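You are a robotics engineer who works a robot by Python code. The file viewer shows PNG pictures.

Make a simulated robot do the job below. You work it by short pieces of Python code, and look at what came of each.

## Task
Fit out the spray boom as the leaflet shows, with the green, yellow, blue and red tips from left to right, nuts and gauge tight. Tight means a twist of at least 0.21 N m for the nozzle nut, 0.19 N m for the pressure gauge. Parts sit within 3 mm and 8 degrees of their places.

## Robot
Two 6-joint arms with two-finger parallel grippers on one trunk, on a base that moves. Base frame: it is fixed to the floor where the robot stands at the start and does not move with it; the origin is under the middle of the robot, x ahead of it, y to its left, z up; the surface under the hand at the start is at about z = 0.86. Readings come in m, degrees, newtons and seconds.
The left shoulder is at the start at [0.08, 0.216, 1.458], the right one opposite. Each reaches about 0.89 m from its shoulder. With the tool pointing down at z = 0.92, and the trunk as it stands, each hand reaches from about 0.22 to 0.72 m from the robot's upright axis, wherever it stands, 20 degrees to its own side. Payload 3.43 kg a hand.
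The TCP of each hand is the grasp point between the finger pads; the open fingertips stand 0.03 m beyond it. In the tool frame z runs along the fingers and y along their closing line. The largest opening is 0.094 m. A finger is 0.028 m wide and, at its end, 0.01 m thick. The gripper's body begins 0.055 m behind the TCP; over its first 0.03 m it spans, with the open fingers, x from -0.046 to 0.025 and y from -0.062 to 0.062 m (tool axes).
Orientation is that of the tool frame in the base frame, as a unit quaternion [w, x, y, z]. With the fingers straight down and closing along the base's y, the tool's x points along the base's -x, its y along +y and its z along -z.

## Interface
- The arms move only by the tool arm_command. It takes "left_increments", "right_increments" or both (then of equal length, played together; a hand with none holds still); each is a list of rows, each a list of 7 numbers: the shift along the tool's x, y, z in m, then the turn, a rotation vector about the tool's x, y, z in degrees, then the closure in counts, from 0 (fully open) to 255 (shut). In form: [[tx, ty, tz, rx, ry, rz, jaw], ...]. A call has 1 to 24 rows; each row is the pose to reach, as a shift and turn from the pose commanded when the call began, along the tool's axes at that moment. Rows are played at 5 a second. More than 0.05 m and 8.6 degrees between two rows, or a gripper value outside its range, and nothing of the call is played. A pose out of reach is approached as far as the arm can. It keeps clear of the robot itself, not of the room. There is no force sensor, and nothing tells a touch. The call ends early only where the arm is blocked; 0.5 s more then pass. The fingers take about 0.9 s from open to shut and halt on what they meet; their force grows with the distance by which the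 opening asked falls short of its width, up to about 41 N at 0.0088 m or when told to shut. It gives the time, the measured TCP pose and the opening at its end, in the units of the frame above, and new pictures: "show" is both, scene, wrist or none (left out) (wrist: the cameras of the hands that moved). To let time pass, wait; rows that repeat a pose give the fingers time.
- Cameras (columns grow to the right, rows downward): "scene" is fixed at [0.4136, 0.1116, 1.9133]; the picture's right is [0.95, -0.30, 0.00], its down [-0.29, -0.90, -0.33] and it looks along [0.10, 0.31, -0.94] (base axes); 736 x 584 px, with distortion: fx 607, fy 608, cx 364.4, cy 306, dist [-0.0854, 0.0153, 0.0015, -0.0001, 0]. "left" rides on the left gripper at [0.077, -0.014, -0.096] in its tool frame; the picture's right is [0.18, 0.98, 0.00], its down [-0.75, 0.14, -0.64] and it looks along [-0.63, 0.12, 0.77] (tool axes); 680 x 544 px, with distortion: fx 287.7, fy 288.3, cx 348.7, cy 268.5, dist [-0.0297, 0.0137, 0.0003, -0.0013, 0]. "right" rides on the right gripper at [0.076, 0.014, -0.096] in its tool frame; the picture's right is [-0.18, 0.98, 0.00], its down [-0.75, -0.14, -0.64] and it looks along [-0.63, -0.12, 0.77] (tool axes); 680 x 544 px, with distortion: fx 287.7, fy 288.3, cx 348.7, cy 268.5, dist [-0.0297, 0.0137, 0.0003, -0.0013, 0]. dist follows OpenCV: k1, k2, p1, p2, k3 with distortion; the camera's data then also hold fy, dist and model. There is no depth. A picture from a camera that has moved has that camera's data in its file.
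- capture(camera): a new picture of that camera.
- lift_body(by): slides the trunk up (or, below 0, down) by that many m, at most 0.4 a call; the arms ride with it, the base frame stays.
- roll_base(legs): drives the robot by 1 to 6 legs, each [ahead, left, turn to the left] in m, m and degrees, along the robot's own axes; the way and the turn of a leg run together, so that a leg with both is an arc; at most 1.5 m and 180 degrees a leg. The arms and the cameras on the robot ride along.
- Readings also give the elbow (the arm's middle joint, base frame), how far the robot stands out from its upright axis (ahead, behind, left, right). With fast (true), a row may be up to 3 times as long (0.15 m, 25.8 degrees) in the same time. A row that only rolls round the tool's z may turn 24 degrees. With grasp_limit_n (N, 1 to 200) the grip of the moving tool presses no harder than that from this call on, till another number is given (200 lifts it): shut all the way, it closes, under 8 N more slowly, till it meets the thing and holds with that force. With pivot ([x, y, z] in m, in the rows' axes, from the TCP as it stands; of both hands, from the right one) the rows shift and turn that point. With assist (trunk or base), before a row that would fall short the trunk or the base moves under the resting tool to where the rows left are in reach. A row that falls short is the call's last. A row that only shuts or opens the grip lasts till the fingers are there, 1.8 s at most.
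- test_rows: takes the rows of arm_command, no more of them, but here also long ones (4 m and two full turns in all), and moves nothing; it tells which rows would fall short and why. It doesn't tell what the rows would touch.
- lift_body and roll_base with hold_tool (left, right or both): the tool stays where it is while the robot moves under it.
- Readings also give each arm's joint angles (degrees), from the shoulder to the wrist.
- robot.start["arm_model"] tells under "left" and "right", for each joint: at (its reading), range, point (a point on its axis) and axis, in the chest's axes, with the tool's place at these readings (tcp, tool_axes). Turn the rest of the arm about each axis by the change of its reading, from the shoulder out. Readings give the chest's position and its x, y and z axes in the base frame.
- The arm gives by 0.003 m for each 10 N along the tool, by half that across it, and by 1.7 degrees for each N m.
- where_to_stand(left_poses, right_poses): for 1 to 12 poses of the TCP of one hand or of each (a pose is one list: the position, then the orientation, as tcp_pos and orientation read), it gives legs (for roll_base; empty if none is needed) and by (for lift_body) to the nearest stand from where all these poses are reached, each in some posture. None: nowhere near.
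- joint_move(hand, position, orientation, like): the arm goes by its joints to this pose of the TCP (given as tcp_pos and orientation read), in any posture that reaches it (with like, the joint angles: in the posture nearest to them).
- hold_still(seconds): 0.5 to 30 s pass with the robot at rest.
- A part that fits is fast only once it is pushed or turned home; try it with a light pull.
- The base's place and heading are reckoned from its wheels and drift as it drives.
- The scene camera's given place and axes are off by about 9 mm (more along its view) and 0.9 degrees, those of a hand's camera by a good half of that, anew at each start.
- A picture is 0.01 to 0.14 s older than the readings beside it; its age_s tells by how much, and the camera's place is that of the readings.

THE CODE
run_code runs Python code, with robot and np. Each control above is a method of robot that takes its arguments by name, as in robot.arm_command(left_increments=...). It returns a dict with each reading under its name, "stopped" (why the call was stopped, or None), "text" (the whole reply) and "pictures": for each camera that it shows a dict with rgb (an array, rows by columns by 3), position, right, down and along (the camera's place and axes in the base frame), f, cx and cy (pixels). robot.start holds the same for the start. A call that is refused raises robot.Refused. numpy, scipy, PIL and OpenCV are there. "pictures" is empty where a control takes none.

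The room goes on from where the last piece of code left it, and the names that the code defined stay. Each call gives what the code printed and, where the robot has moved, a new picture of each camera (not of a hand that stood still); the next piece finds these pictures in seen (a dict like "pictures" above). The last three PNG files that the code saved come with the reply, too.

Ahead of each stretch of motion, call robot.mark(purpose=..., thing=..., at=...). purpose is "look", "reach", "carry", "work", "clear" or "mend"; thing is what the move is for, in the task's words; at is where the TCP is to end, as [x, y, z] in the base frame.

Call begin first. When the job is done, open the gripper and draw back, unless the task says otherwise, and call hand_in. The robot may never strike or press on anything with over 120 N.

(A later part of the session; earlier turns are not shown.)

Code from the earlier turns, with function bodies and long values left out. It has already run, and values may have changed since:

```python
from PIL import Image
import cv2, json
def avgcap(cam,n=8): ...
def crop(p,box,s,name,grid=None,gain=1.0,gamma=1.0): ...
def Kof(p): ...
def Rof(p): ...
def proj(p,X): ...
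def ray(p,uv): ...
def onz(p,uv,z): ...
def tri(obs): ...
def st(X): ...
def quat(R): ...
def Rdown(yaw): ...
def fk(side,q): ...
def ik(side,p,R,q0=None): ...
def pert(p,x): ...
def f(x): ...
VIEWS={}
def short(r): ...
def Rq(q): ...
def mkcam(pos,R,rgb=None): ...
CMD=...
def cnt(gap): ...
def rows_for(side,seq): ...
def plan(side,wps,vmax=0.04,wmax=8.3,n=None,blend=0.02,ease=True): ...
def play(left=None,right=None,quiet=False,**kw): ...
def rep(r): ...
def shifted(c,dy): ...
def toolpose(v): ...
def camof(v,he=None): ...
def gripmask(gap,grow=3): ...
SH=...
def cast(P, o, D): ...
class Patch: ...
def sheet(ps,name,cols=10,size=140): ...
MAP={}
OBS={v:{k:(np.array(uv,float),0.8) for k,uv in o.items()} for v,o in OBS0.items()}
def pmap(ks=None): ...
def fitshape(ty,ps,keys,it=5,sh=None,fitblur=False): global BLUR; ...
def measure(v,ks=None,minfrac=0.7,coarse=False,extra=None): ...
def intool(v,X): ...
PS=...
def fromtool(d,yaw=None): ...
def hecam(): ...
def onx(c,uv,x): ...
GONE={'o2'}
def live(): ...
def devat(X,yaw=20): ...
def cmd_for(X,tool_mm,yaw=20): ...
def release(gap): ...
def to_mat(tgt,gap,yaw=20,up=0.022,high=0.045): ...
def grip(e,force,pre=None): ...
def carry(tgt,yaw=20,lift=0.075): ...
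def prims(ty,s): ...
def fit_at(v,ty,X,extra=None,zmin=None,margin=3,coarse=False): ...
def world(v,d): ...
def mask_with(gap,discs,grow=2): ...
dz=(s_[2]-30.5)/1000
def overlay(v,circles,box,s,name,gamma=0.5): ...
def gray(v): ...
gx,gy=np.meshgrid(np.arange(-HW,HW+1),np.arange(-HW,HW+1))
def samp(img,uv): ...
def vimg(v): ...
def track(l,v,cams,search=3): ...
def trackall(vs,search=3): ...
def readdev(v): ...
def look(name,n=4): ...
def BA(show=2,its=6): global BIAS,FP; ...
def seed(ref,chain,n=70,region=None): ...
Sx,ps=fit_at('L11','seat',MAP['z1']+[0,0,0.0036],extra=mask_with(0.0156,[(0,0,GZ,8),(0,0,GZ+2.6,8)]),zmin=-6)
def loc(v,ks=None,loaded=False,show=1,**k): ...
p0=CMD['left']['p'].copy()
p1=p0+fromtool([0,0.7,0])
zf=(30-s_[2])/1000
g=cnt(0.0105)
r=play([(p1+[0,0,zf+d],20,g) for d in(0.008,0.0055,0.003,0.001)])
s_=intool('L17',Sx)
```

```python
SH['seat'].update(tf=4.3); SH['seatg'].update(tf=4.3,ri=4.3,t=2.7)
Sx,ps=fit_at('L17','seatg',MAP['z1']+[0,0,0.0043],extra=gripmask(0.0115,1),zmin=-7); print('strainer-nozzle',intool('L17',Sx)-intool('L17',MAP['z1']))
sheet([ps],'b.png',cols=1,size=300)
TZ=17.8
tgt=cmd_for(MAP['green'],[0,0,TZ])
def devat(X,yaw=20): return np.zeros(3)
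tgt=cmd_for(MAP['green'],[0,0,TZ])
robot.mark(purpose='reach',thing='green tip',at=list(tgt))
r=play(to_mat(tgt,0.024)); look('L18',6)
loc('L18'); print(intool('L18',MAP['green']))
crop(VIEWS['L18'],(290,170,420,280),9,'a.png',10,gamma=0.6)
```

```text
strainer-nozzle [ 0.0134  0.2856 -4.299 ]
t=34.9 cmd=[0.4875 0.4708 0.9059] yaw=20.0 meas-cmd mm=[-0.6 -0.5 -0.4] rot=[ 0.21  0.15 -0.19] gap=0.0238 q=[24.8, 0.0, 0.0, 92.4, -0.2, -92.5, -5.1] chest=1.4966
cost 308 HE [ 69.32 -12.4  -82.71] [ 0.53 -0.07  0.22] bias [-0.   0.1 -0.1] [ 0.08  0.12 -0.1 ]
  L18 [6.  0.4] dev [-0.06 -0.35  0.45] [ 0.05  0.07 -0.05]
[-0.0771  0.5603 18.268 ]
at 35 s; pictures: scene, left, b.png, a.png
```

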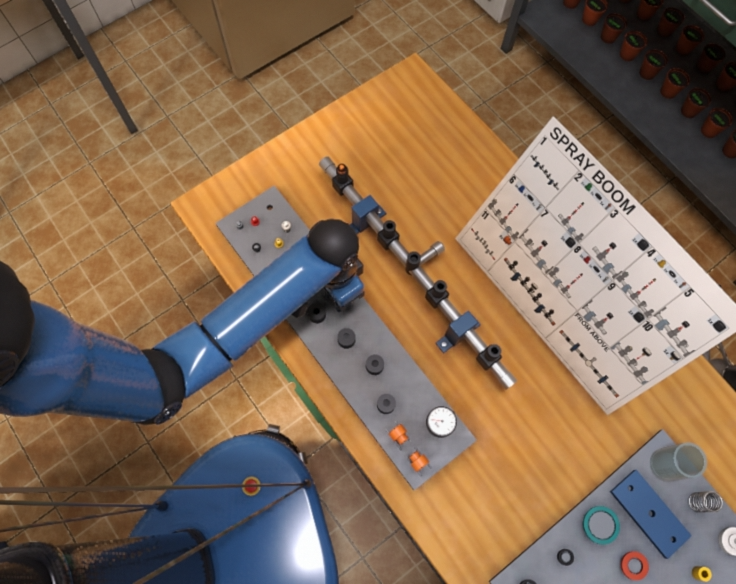

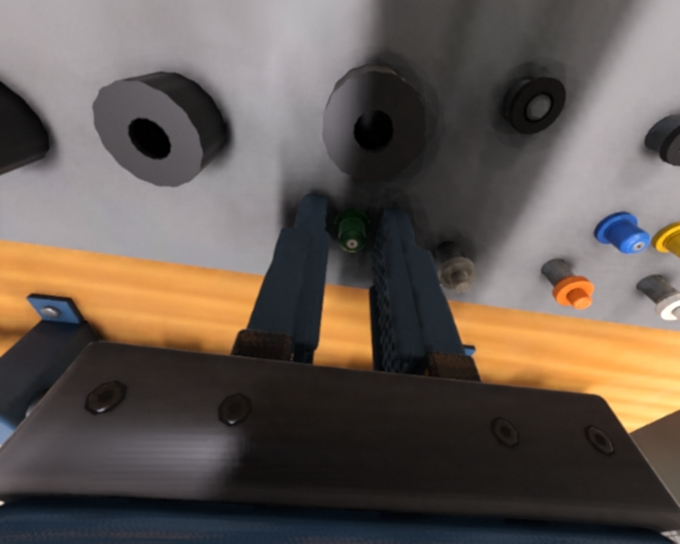

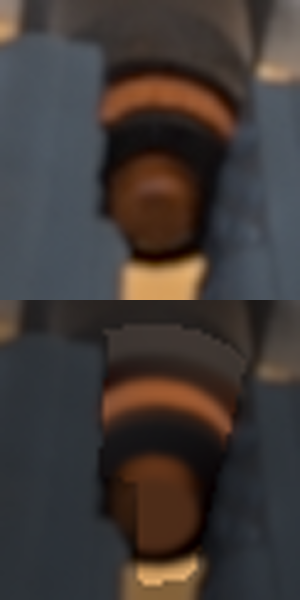

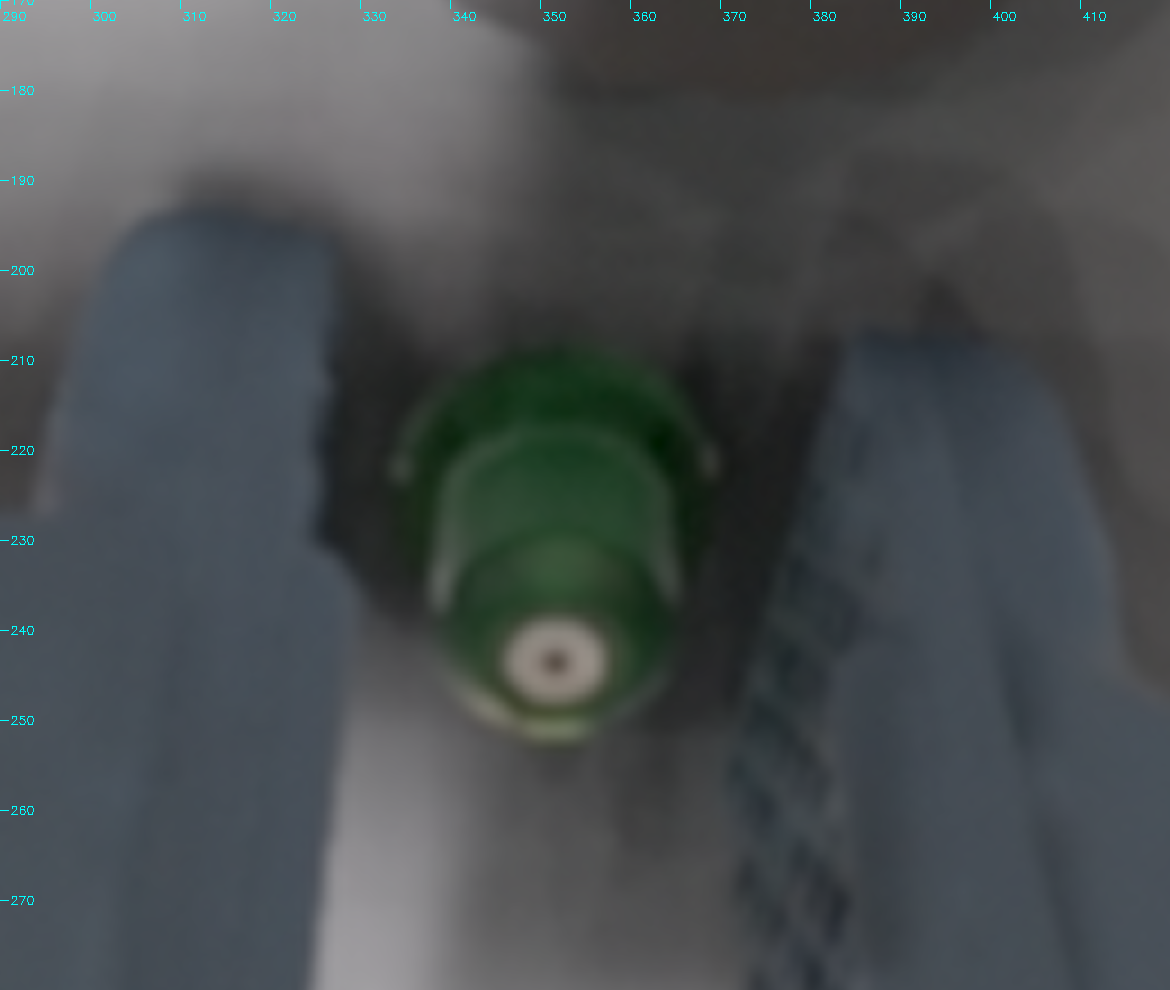

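```python
def carry(tgt,yaw=20,lift=0.07,over=0.016):
    p0=CMD['left']['p'].copy(); a=p0+[0,0,lift]; top=tgt+[0,0,over]; m=np.r_[p0[:2]+(tgt[:2]-p0[:2])*0.55,top[2]]
    y0=CMD['left']['yaw']; c=dict(CMD['left']); CMD['left']=dict(c,p=p0+[0,0,0.004])
    s=plan('left',[(a,None,None),(m,y0+(yaw-y0)*0.6,None),(top,yaw,None),(tgt+[0,0,0.005],yaw,None)],vmax=0.036,blend=0.035); CMD['left']=c
    return [(p0+[0,0,0.004],y0,c['jaw'])]+s+[(tgt+[0,0,0.0015],yaw,c['jaw']),(tgt,yaw,c['jaw'])]
def dot(v,guess=(351,243)):
    im=VIEWS[v]['rgb']; x0,y0=int(guess[0])-12,int(guess[1])-12; a=im[y0:y0+25,x0:x0+25].min(2)
    k=np.exp(-(gx**2+(gy/0.85)**2)/2/1.0**2); rr=np.hypot(gx,gy/0.85); ring=np.exp(-(rr-3.7)**2/2/1.0**2); k=ring/ring.sum()-k/k.sum()
    f=cv2.filter2D(a.astype(np.float32),-1,k.astype(np.float32)); f=cv2.resize(f,None,fx=10,fy=10,interpolation=cv2.INTER_CUBIC)[60:190,60:190]
    j,i=np.unravel_index(f.argmax(),f.shape); return np.array([x0+(i+60.5)/10-.5,y0+(j+60.5)/10-.5])
e=intool('L18',MAP['green']); print(dot('L18'),PS['L18','green'].uv)
robot.mark(purpose='reach',thing='green tip',at=list(CMD['left']['p']))
r=grip([0,e[1]-0.15,0],15); look('L19',4)
assert 0.0085<r['left_finger_gap']<0.012
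GONE.add('green'); loc('L19'); zt=intool('L19',MAP['green'])[2]; T=onz(hecam(),dot('L19'),zt/1000)*1000; print('tip in hand',T)
tgt=cmd_for(Sx+[0,0,0.0061+0.003],T+[0,0,15.7])
robot.mark(purpose='carry',thing='green tip',at=list(tgt))
r=play(carry(tgt)); look('L20',6); loc('L20',['z2','sL'])
T=onz(hecam(),dot('L20'),zt/1000)*1000; s_=intool('L20',Sx); print('tip',T,'strainer',s_)
overlay('L20',[(s_[0],s_[1],s_[2]+4.3,8.25,(0,255,0)),(s_[0],s_[1],s_[2]-2.7,8,(255,255,0)),(T[0],T[1],T[2]+15.7,8.1,(255,0,255))],(315,180,390,260),13,'a.png',0.45)
```

```text
[347.65 248.15] [351.6666 243.4064]
t=36.4 cmd=[0.4874 0.4712 0.9059] yaw=20.0 meas-cmd mm=[-0.1 -1.1 -0. ] rot=[ 0.21  0.15 -0.19] gap=0.0108 q=[24.9, 0.1, 0.0, 92.3, -0.2, -92.5, -5.2] chest=1.4966
cost 313 HE [ 69.25 -12.33 -82.74] [ 0.54 -0.04  0.27] bias [-0.   0.1 -0.1] [ 0.08  0.12 -0.09]
  L19 [6.  0.4] dev [0.52 0.08 0.29] [ 0.01  0.   -0.06]
tip in hand [-2.3536  0.4826 18.2654]
t=39.2 cmd=[0.555  0.6765 1.0053] yaw=20.0 meas-cmd mm=[1.3 0.7 1.2] rot=[ 0.07  0.25 -0.19] gap=0.0107 q=[42.3, 29.3, 0.0, 69.5, -0.2, -98.9, -22.6] chest=1.4966
cost 336 HE [ 69.23 -12.32 -82.75] [ 0.54 -0.03  0.27] bias [ 0.   0.1 -0. ] [ 0.08  0.14 -0.09]
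  L20 [73.   0.6] dev [0.72 0.66 0.71] [-0.02  0.15 -0.  ]
tip [-2.5576  0.5637 18.2654] strainer [-1.5674  0.0824 43.7679]
at 39 s; pictures: scene, left, a.png
```

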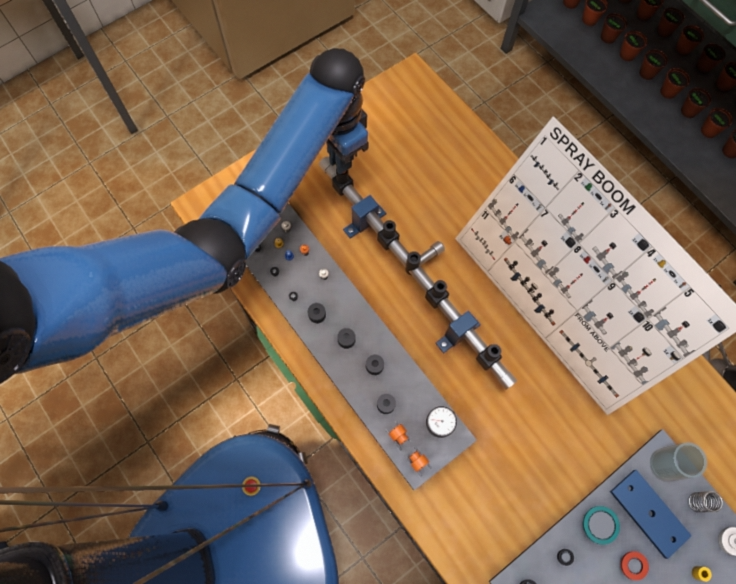

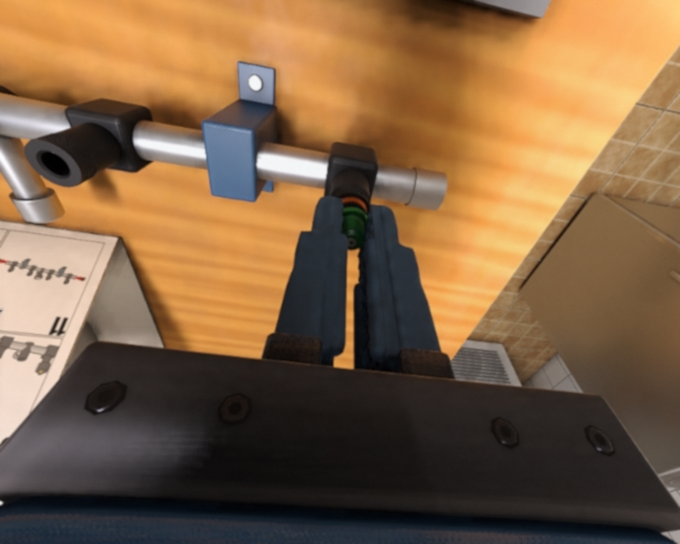

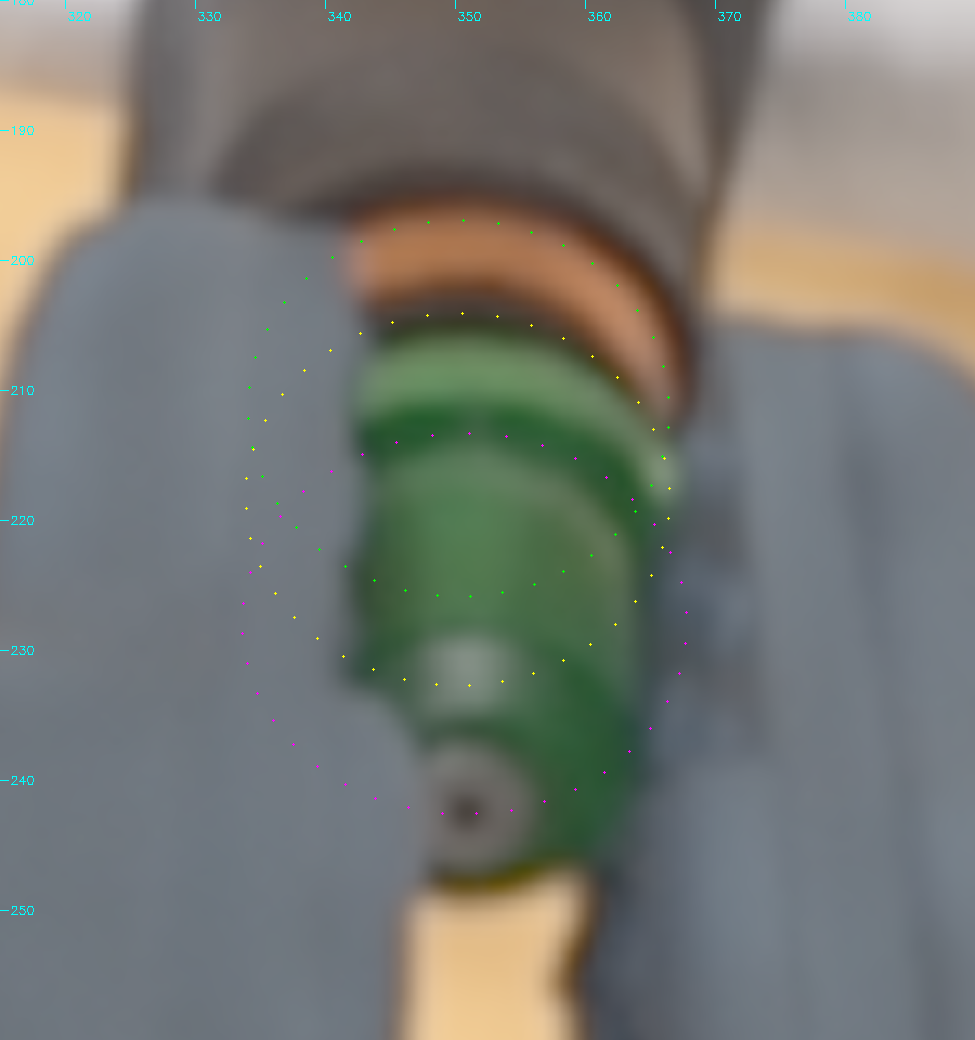

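```python
def dot(v,guess=(351,242.5)):
    im=cv2.GaussianBlur(VIEWS[v]['rgb'].min(2).astype(np.float32),(0,0),0.5); a=np.linspace(0,6.283,16,endpoint=False); best=None
    for du in np.arange(-3.5,3.51,0.1):
        for dv in np.arange(-3.5,3.51,0.1):
            u,w=guess[0]+du,guess[1]+dv
            s=samp(im,np.r_[[[u,w]],np.c_[u+2.8*np.cos(a),w+2.5*np.sin(a)]]); sc=s[1:].mean()-s[0]-1.0*s[1:].std()
            if best is None or sc>best[0]: best=(sc,u,w)
    return np.array(best[1:])
for v in('L18','L19','L20'): print(v,dot(v),onz(hecam(),dot(v),zt/1000)*1000)
T=onz(hecam(),dot('L20'),zt/1000)*1000
print('bottom edge',onx(hecam(),(350.5,206),(T[0]+8.1)/1000)*1000,'flange top',onx(hecam(),(350.5,211),(T[0]+8.1)/1000)*1000)
Image.fromarray(np.hstack([crop(VIEWS[v],(325,190,380,260),9,None,10,gamma=0.45) for v in('L18','L19','L20')])).save('a.png')
```

```text
L18 [351.6 243.6] [-0.2313  0.587  18.2654]
L19 [350.9 242.3] [ 0.3732  0.17   18.2654]
L20 [350.9 242.3] [ 0.3732  0.17   18.2654]
bottom edge [ 8.4732 -1.5848 34.9766] flange top [ 8.4732 -1.5637 30.3521]
at 39 s; pictures: a.png
```

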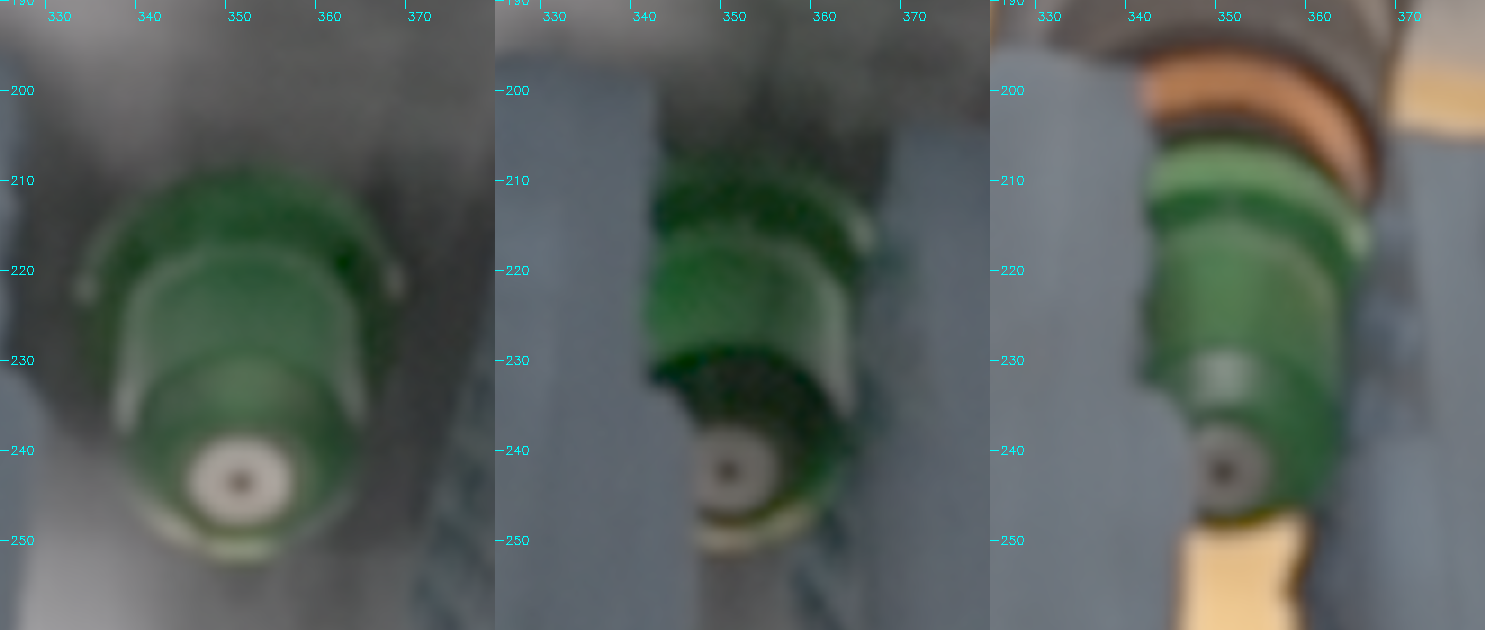

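```python
def align(v,target,part,zgoal,ks,name,tol=0.3):
    """shift so that target (world) lies under part (tool mm), with target's tool z = zgoal"""
    s_=intool(v,target); p=CMD['left']['p']+fromtool([s_[0]-part[0],s_[1]-part[1],s_[2]-zgoal]); c=CMD['left']
    play([(c['p']+(p-c['p'])*0.7,c['yaw'],c['jaw']),(p,c['yaw'],c['jaw'])]); look(name,5); loc(name,ks)
    s_=intool(name,target); print('target in tool',s_,'part',part); return s_
robot.mark(purpose='carry',thing='green tip',at=list(Sx+[0,0,0.0027+0.0342]))
s_=align('L20',Sx,T,34.2+6.1+1.5,['z2','sL'],'L21')
e=s_[:2]-T[:2]; assert np.hypot(*e)<0.8
p0=CMD['left']['p']+fromtool([*(e*0.7),0]); dz=(s_[2]-2.7-34.2+0.5)/1000
r=play([(p0-[0,0,d],20,255) for d in(0.001,0.003,dz)]); look('L22',5); loc('L22',['z2','sL'],True)
T=onz(hecam(),dot('L22'),zt/1000)*1000; s_=intool('L22',Sx); print('tip',T,'strainer',s_)
overlay('L22',[(s_[0],s_[1],s_[2]+4.3,8.25,(0,255,0)),(s_[0],s_[1],s_[2]-2.7,8,(255,255,0)),(T[0],T[1],T[2]+15.7,8.1,(255,0,255))],(315,180,390,260),13,'a.png',0.45)
```

```text
t=39.7 cmd=[0.5569 0.6771 1.0033] yaw=20.0 meas-cmd mm=[ 0.5  0.3 -0.5] rot=[ 0.21  0.15 -0.19] gap=0.0107 q=[42.2, 29.4, 0.0, 68.8, -0.2, -98.3, -22.5] chest=1.4966
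cost 354 HE [ 69.22 -12.32 -82.75] [ 0.54 -0.02  0.27] bias [ 0.   0.1 -0.1] [ 0.07  0.15 -0.09]
  L21 [71.   0.5] dev [ 0.1  -0.04 -0.28] [ 0.01  0.11 -0.01]
target in tool [-0.4019  0.6062 40.8152] part [ 0.3732  0.17   18.2654]
Traceback (most recent call last):
  File "code43", line 9, in <module>
    e=s_[:2]-T[:2]; assert np.hypot(*e)<0.8
                           ^^^^^^^^^^^^^^^^
AssertionError
at 40 s; pictures: scene
```

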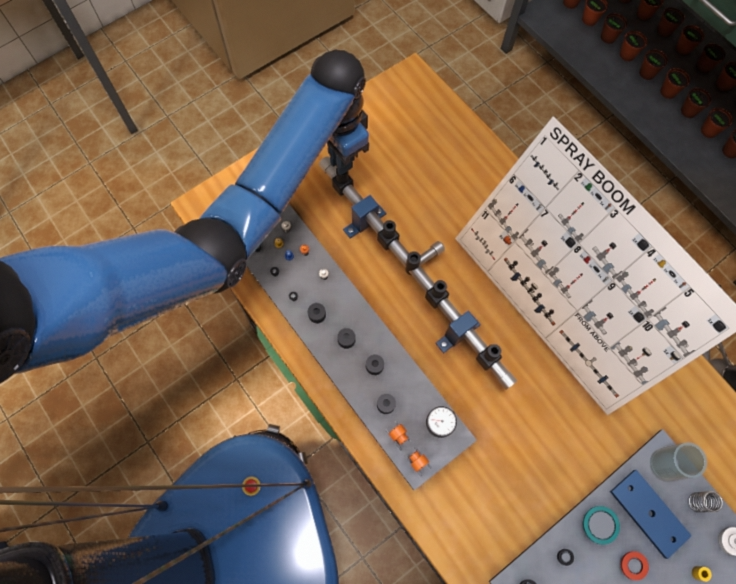

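```python
p0=CMD['left']['p']+fromtool([*e,0]); dz=(s_[2]-2.7-34.2+0.5)/1000
r=play([(p0+[0,0,0.0003],20,255)]+[(p0-[0,0,d],20,255) for d in(0.0005,0.002,dz)]); look('L22',5); loc('L22',['z2','sL'],True)
T=onz(hecam(),dot('L22'),zt/1000)*1000; s_=intool('L22',Sx); print('tip',T,'strainer',s_)
overlay('L22',[(s_[0],s_[1],s_[2]+4.3,8.25,(0,255,0)),(s_[0],s_[1],s_[2]-2.7,8,(255,255,0)),(T[0],T[1],T[2]+15.7,8.1,(255,0,255))],(315,180,390,260),13,'a.png',0.45)
```

```text
t=40.8 cmd=[0.5575 0.6777 0.9989] yaw=20.0 meas-cmd mm=[ 1.   1.7 -0.3] rot=[ 0.07  0.25 -0.19] gap=0.0107 q=[42.2, 29.7, 0.0, 67.6, -0.2, -97.4, -22.5] chest=1.4966
cost 378 HE [ 69.22 -12.32 -82.75] [ 0.54 -0.02  0.27] bias [ 0.   0.1 -0.1] [ 0.07  0.15 -0.1 ]
  L22 [70.   0.5] dev [ 0.57  0.42 -0.14] [-0.02  0.12 -0.01]
tip [ 0.3215  0.1793 18.2654] strainer [ 0.9663 -0.0796 36.5471]
at 41 s; pictures: scene, left, a.png
```

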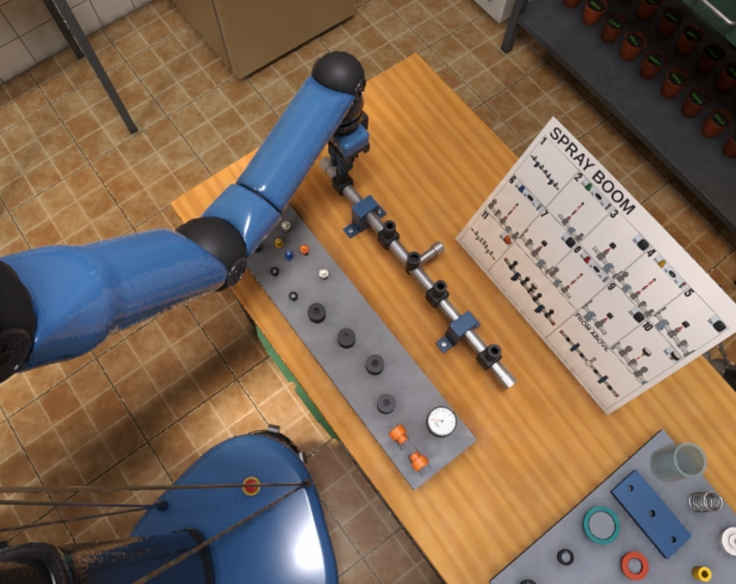

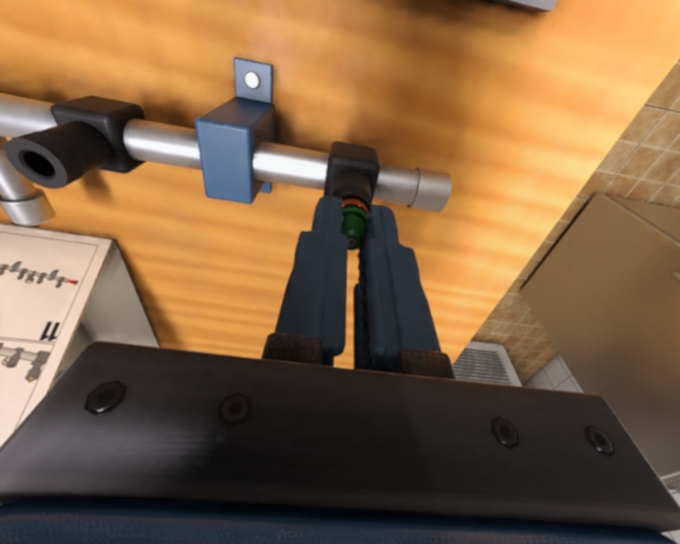

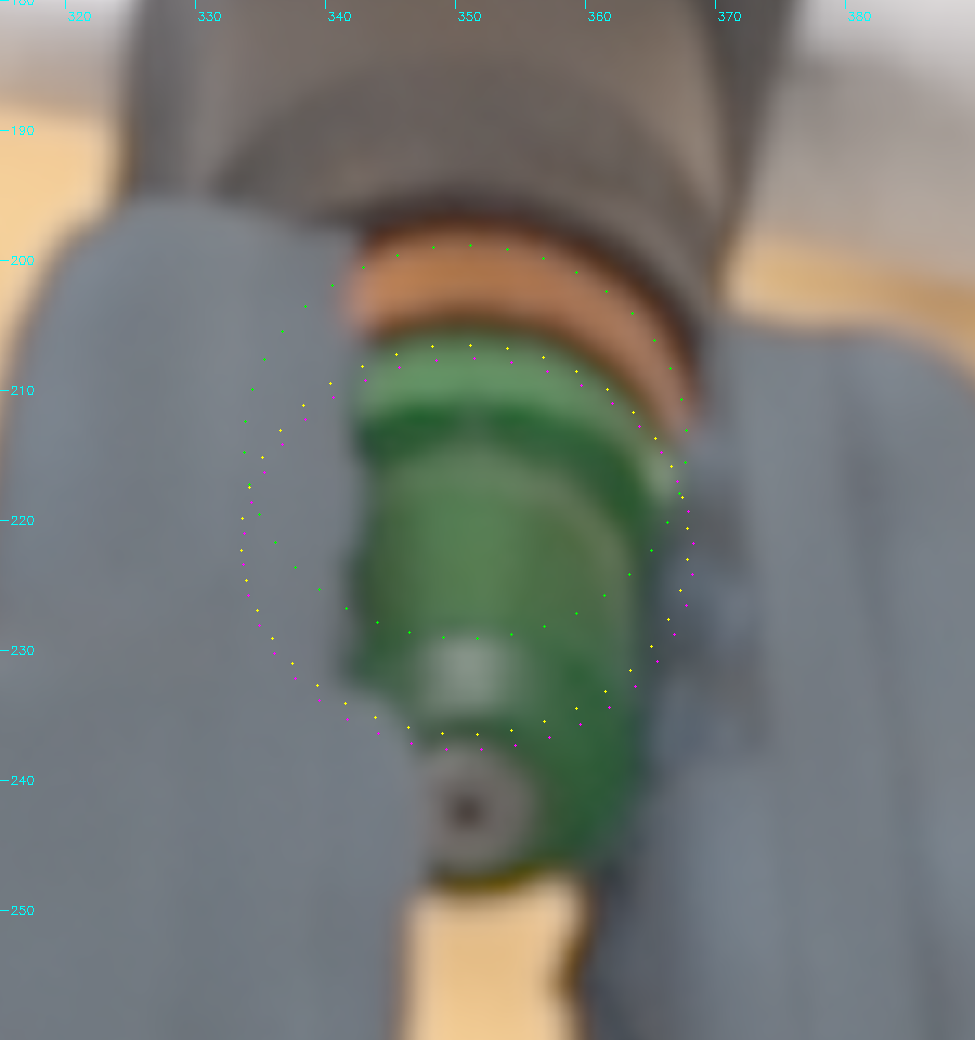

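```python
def to_mat(tgt,gap,yaw=20,up=0.026,high=0.05):
    c=CMD['left']; p0=c['p'].copy(); a=p0+[0,0,up]; b=tgt+[0,0,high]
    m=a+(b-a)*0.3; m[2]=max(a[2],b[2]); y0=c['yaw']
    s=plan('left',[(a,None,None),(m,y0+(yaw-y0)*0.3,None),(b,yaw,cnt(gap)),(tgt+[0,0,0.008],yaw,cnt(gap))],vmax=0.04,blend=0.025)
    return s+[(tgt+[0,0,0.002],yaw,cnt(gap)),(tgt,yaw,cnt(gap))]
NZ=11.4
robot.mark(purpose='clear',thing='green tip',at=list(CMD['left']['p']+[0,0,0.026]))
release(0.026); look('L23',4)
tgt=cmd_for(MAP['n1'],[0,0,NZ],110)
robot.mark(purpose='reach',thing='nozzle nut',at=list(tgt))
r=play(to_mat(tgt,0.046,110)); look('L24',6)
loc('L23',['z2','sL']); measure('L24',live(),coarse=True); BA(0); measure('L24',live()); BA(3)
print(intool('L24',MAP['n1']))
crop(VIEWS['L23'],(315,180,390,265),10,'a.png',10,gamma=0.5)
```

```text
t=45.3 cmd=[0.4441 0.4529 0.9052] yaw=110.0 meas-cmd mm=[-0.   0.6  0.6] rot=[ 0.38  0.15 -0.05] gap=0.0457 q=[25.1, -7.5, 0.0, 100.1, -0.4, -92.5, 84.7] chest=1.4966
cost 404 HE [ 69.21 -12.33 -82.75] [ 0.53 -0.02  0.27] bias [ 0.   0.2 -0. ] [ 0.09  0.16 -0.1 ]
  L24 [0 0] dev [ 0.21 -0.04  0.45] [0.14 0.04 0.  ]
cost 410 HE [ 69.47 -12.34 -82.56] [ 0.53 -0.14  0.26] bias [ 0.   0.2 -0.1] [ 0.08  0.15 -0.1 ]
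  L22 [70.   0.5] dev [ 0.56  0.37 -0.07] [-0.03  0.11 -0.01]
  L23 [70.   0.6] dev [-0.13  0.74 -0.42] [-0.03  0.12 -0.01]
  L24 [2.  2.5] dev [-0.08 -0.72  0.91] [ 0.17  0.07 -0.  ]
[-0.8008 -0.3805 12.1667]
at 45 s; pictures: scene, left, a.png
```

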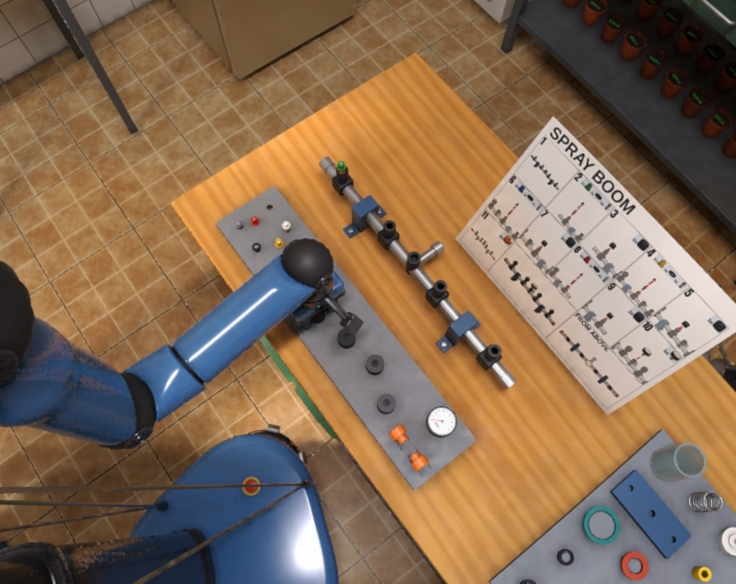

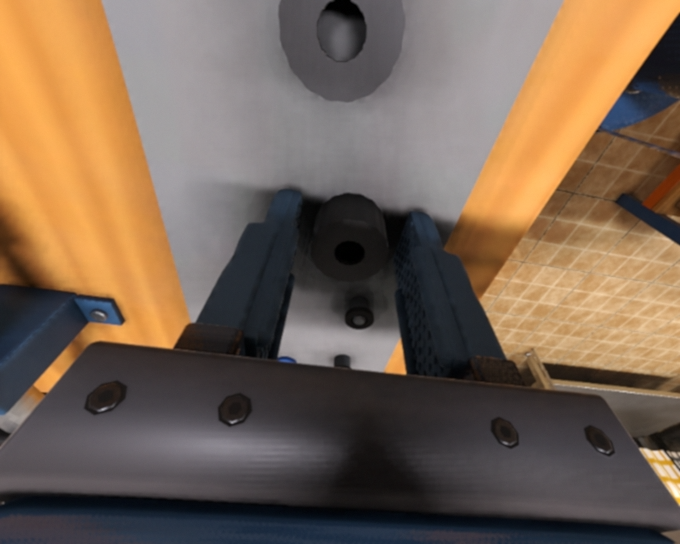

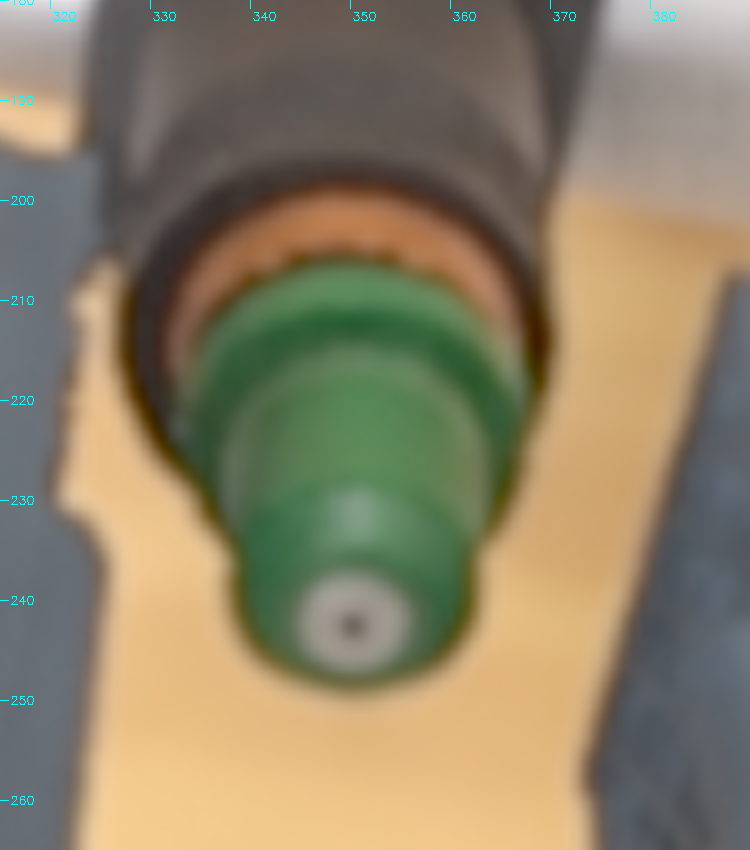

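```python
print(OBS['L24']); c=camof(VIEWS['L24'])
for k in('n1','n2','g1','sL'): print(k,proj(c,MAP[k]))
sheet([PS['L24',k] for k in OBS['L24']],'b.png',cols=3,size=300)
crop(VIEWS['L24'],(280,180,430,340),7,'a.png',10,gamma=0.45)
crop(VIEWS['L18'],(80,55,440,200),4,'c.png',20,gamma=0.55)
```

```text
{'g1': (array([358.8892, 319.5486]), 0.2), 'n1': (array([348.903 , 253.2358]), 0.2)}
n1 [[348.948  253.0497]]
n2 [[340.9602  34.0131]]
g1 [[358.8695 320.3397]]
sL [[ 98.9345 311.4382]]
at 45 s; pictures: b.png, a.png, c.png
```

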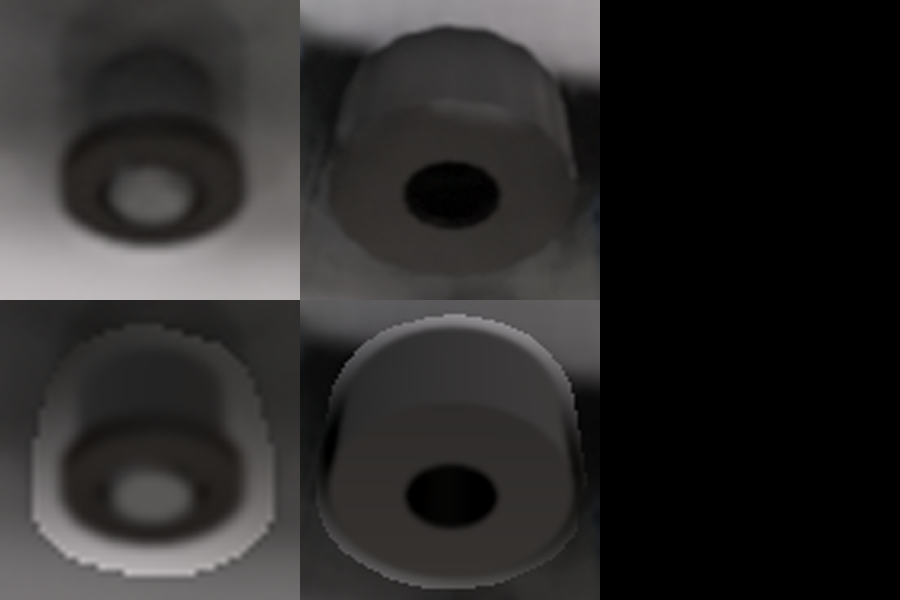

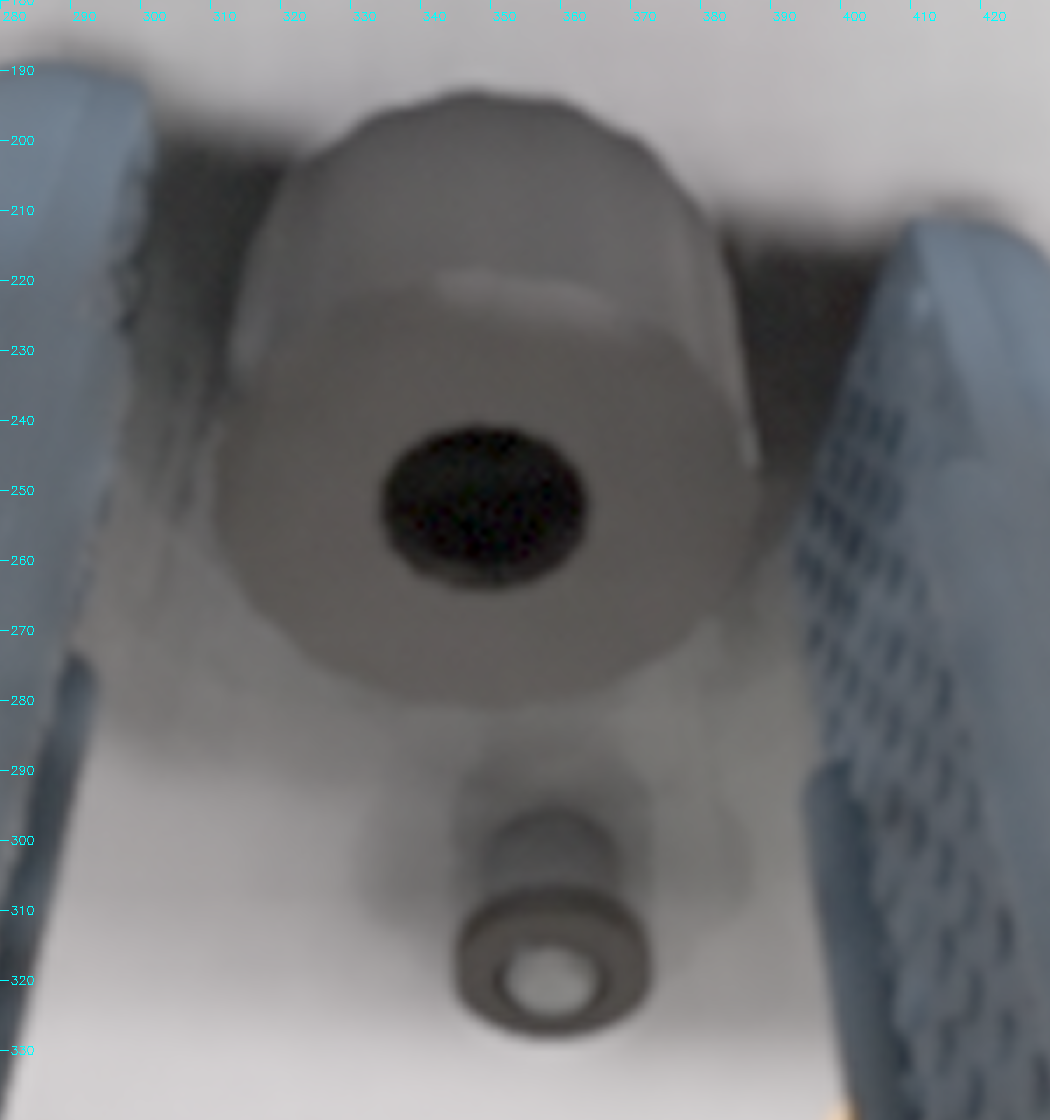

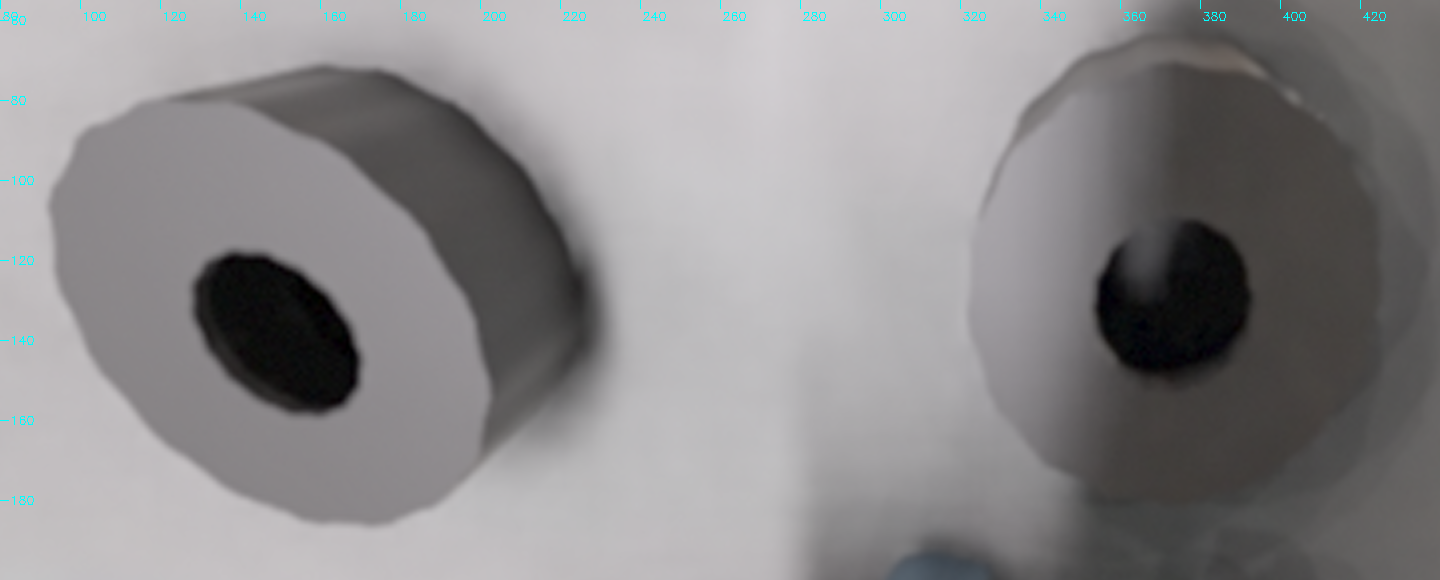

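```python
SH['hole']=dict(ri=5.95,ro=11.0,t=2.5)
_prims3=prims
def prims(ty,s):
    if ty=='hole': return [('d',0,0,s['ri'])]
    return _prims3(ty,s)
def nut_in_hand(v,z):
    X,p=fit_at(v,'hole',world(v,[0,0,z]),margin=5,extra=np.zeros((544,680),bool),coarse=True); return intool(v,X),p
N,_=nut_in_hand('L24',12.1); print(N)
robot.mark(purpose='reach',thing='nozzle nut',at=list(CMD['left']['p']))
r=grip([N[0],N[1]-0.15,0],15); look('L25',4); assert 0.029<r['left_finger_gap']<0.033
GONE.add('n1'); measure('L25',['g1']); BA(1); zn=intool('L25',MAP['n1'])[2]; N,_=nut_in_hand('L25',zn); print(N)
tgt=cmd_for(MAP['z1']+[0,0,0.0227+0.004],N+[0,0,22.6],200)
sq=carry(tgt,200,over=0.012)
print(len(sq),robot.test_rows(left_increments=rows_for('left',sq[:24]))['text'])
robot.mark(purpose='carry',thing='nozzle nut',at=list(tgt))
r=play(sq); look('L26',6)
crop(VIEWS['L26'],(280,140,430,300),7,'a.png',10,gamma=0.5)
```

```text
[-0.6253 -0.3706 12.102 ]
t=47.2 cmd=[0.4444 0.4536 0.9052] yaw=110.0 meas-cmd mm=[-0.8  1.1 -0.6] rot=[ 0.38  0.15 -0.05] gap=0.0316 q=[25.3, -7.4, 0.0, 99.9, -0.4, -92.5, 84.4] chest=1.4966
cost 412 HE [ 69.45 -12.36 -82.5 ] [ 0.53 -0.17  0.26] bias [ 0.   0.2 -0.1] [ 0.09  0.15 -0.1 ]
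  L25 [1.  0.4] dev [-0.21  0.55  0.59] [0.08 0.01 0.03]
[ 0.7176  0.1888 11.9852]
17 every row is in reach
t=50.9 cmd=[0.5566 0.6774 1.019 ] yaw=200.0 meas-cmd mm=[0.7 0.  0.5] rot=[ 0.21  0.15 -0.3 ] gap=0.0316 q=[42.2, 29.5, 0.0, 71.4, -0.3, -100.9, 157.3] chest=1.4966
at 51 s; pictures: scene, left, a.png
```

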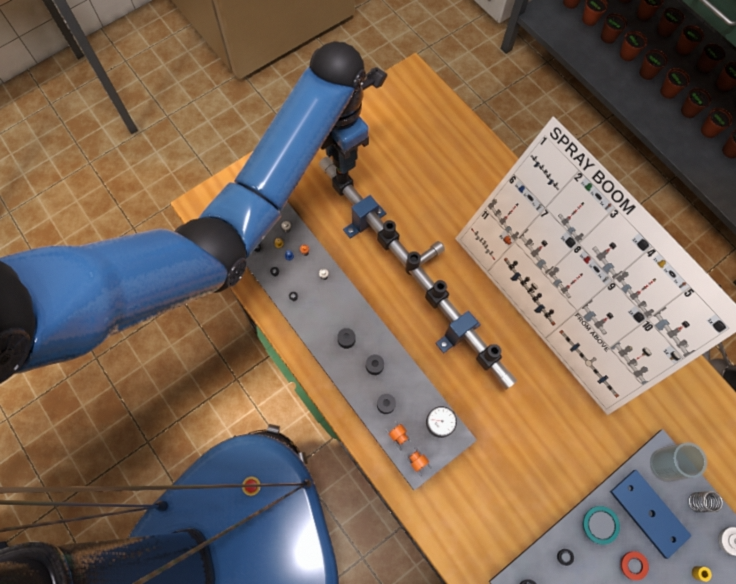

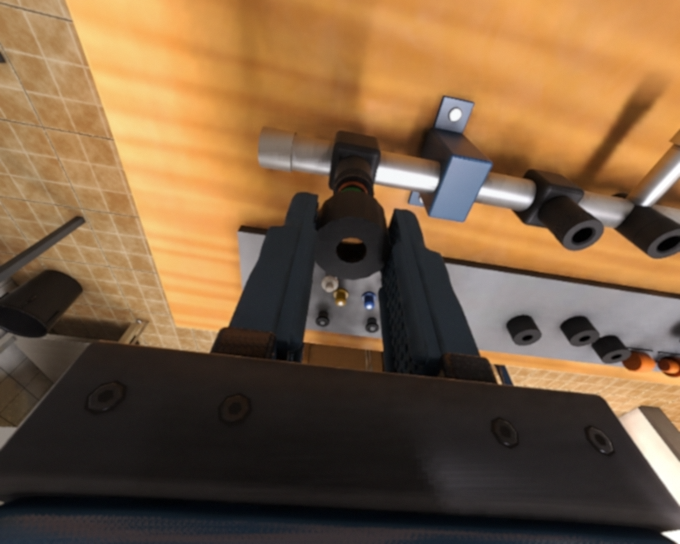

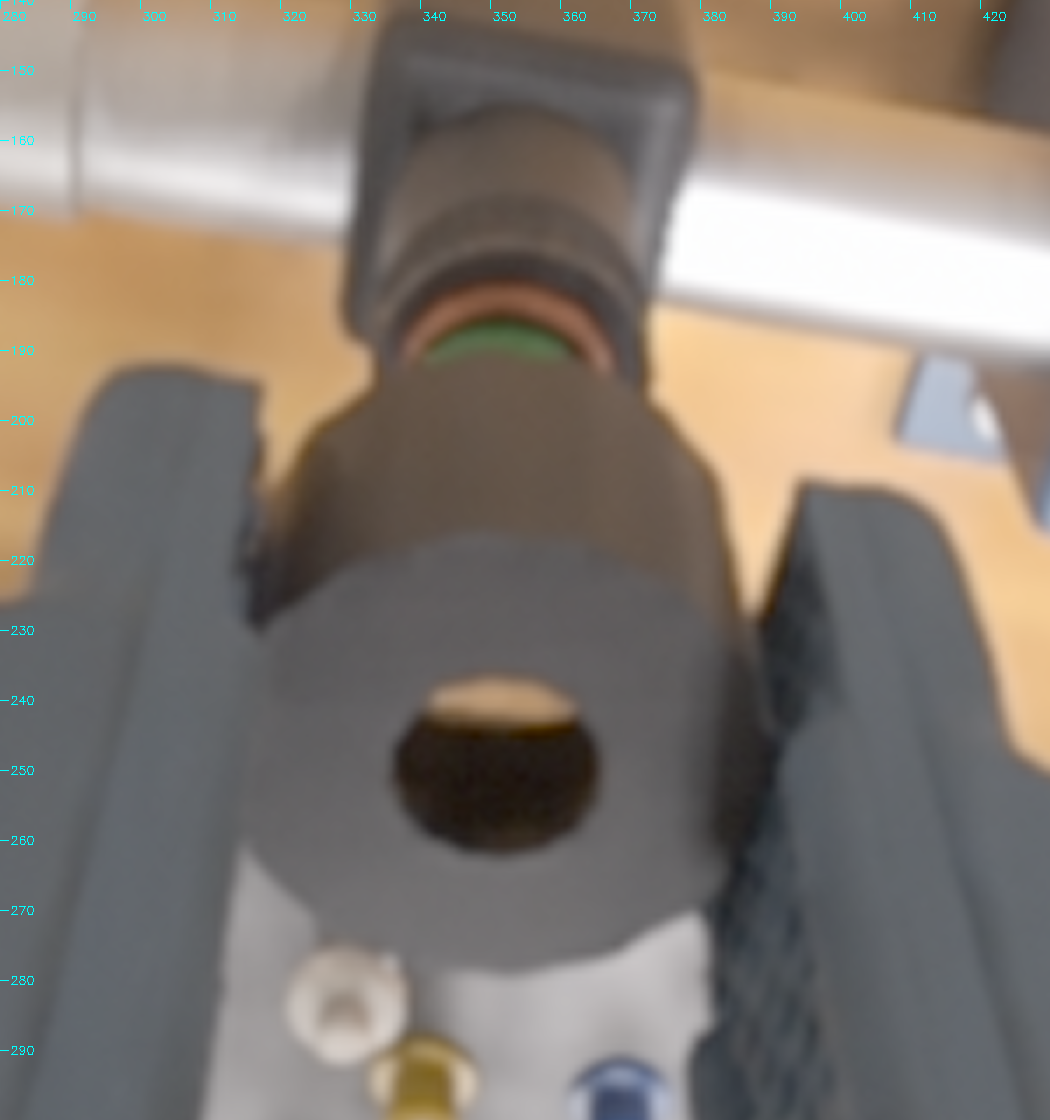

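```python
c=camof(VIEWS['L26'])
MAP['n4']=onz(c,(613,357),MAP['n2'][2]); MAP['sL2']=onz(c,(455,114.5),MAP['sL'][2]); 
measure('L26',[k for k in live() if k not in('z1','sL')],minfrac=0.75,coarse=True)
print({k:np.round(OBS['L26'][k][0]-proj(c,MAP[k])[0],1).tolist() for k in OBS['L26']})
sheet([PS['L26',k] for k in OBS['L26']],'b.png',cols=10,size=140)
for k in('g2','g3','yellow','blue','w2','n3','n4'):
    if k in OBS['L26']: OBS['L26'][k]=(OBS['L26'][k][0],0.35)
BA(4); pmap(['z1','z2'])
SH['stack']=dict(ro=11.0,rf=8.25,tf=4.3,t=2.5,rg=7.9,rt=8.1,tt=2.6,rb=5.55)
_prims4=prims
def prims(ty,s):
    if ty=='stack':
        a=s['tf']; b=a+s['t']; d=b+s['tt']
        return [('d',0,0,s['ro']),('c',0,s['ro'],-10,s['ro']),('c',-10,10.5,-32,10.5),('c',0,s['rf'],a,s['rf']),('d',a,0,s['rf']),('c',a,s['rg'],b,s['rg']),('c',b,s['rt'],d,s['rt']),('d',d,0,s['rt']),('c',d,s['rb'],b+13,s['rb']),('c',b+13,s['rb'],b+15.7,3.8),('d',b+15.7,2.15,3.8),('d',b+15.7,0,2.15)]
    return _prims4(ty,s)
NM=mask_with(0.0316,[(0.7,0.2,12,16),(0.7,0.2,34.7,16)],1)
X,p=fit_at('L26','stack',MAP['z1'],extra=NM,zmin=-14) if False else (None,None)
cam=camof(VIEWS['L26']); p=Patch(cam,'stack',MAP['z1'],0.0316,extra=NM,zmin=-20,margin=3); print(p.frac,p.ok)
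if p.ok: p.fit(); X=onz(cam,p.uv,MAP['z1'][2]); print('stack in tool',intool('L26',X)); sheet([p],'c.png',cols=1,size=300)
print('z1 in tool',intool('L26',MAP['z1']),'nut',onz(hecam(),(350.9,249.4),0.012)*1000)
```

```text
{'g3': [1.0, -0.6], 'yellow': [0.9, -0.3], 'blue': [0.8, -0.1], 'w2': [0.9, -0.2], 'z2': [1.8, -0.3], 'n3': [1.1, 0.5], 'n4': [2.7, -0.5], 'sL2': [-7.8, -3.8]}
cost 417 HE [ 69.37 -12.23 -82.46] [ 0.58 -0.2   0.29] bias [ 0.1  0.2 -0. ] [ 0.08  0.15 -0.11]
  L23 [70.   0.6] dev [-0.12  0.68 -0.42] [-0.03  0.12 -0.  ]
  L24 [2. 2.] dev [ 0.1  -0.89  0.79] [ 0.18  0.07 -0.  ]
  L25 [1.  0.3] dev [-0.18  0.5   0.5 ] [0.08 0.01 0.03]
  L26 [8.  0.2] dev [-0.08  0.72  0.49] [ 0.15  0.1  -0.11]
z1 [0.5575 0.6774 0.9577] | z2 [0.606  0.5463 0.9576] | 
0.45502431118314424 True
stack in tool [ 0.7566  0.9235 61.7594]
z1 in tool [ 0.6823  1.1638 61.7587] nut [ 1.1308  0.0387 12.    ]
at 51 s; pictures: b.png, c.png
```

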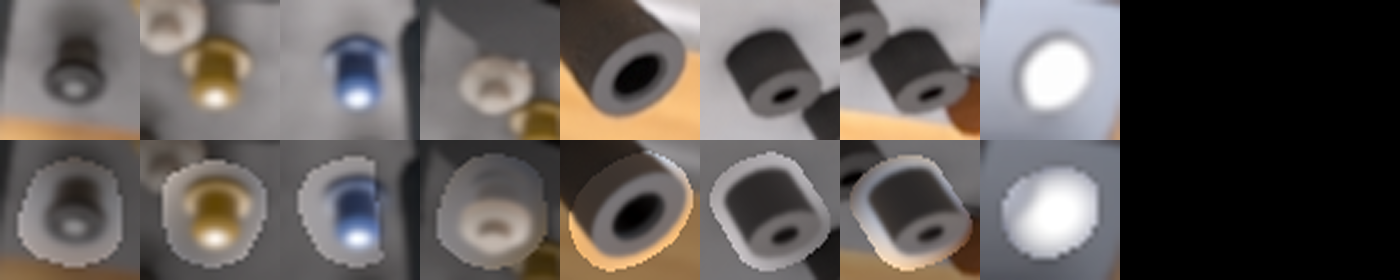

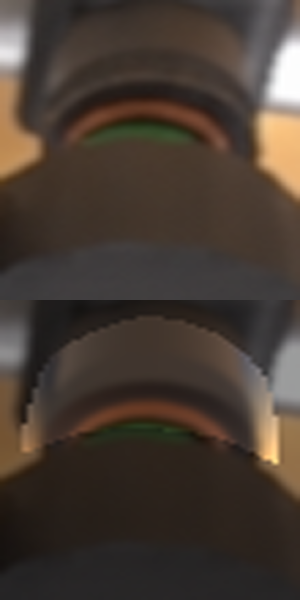

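```python
OBS['L26'].pop('sL2'); MAP.pop('sL2'); BA(0)
N=np.array([1.0,0.1,12.0])
def nutcmd(noz,top_mm,yaw,N): return MAP[noz]+[0,0,top_mm/1000]-fromtool(N,yaw)   # nut's top at top_mm above the nozzle's top
p0=CMD['left']['p'].copy(); print((p0[2]-0.012-MAP['z1'][2])*1000)
robot.mark(purpose='carry',thing='nozzle nut',at=list(nutcmd('z1',20.0,200,N)))
r=play([(nutcmd('z1',h,200,N),200,255) for h in(46,40,33,28,25,22.5,20.5,19.5)]); look('L27',5)
seed('L26',['L27'],60); measure('L27',['z2','g3','yellow','blue','n2','n3'],minfrac=0.8); VIEWS['L27']['sig']=(0.003,np.radians(0.4)); trackall(['L27'],3); BA(0); trackall(['L27'],0); BA(2)
print('z1 in tool',intool('L27',MAP['z1']))
crop(VIEWS['L27'],(280,150,430,300),7,'a.png',10,gamma=0.5)
```

```text
49.274137367461336
t=52.9 cmd=[0.5565 0.6772 0.9892] yaw=200.0 meas-cmd mm=[-0.   0.5 -0.6] rot=[0.11 0.02 0.04] gap=0.0316 q=[42.3, 29.1, 0.0, 66.8, -0.1, -95.7, 157.6] chest=1.4966
seeded 55
cost 442 HE [ 69.34 -12.18 -82.39] [ 0.59 -0.22  0.29] bias [ 0.1  0.2 -0. ] [ 0.08  0.14 -0.11]
  L26 [51.   0.3] dev [0.14 0.79 0.6 ] [ 0.17  0.09 -0.11]
  L27 [49.   0.5] dev [-0.33  0.44  0.24] [ 0.08 -0.18  0.2 ]
z1 in tool [ 1.132   0.6361 31.815 ]
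at 53 s; pictures: scene, left, a.png
```

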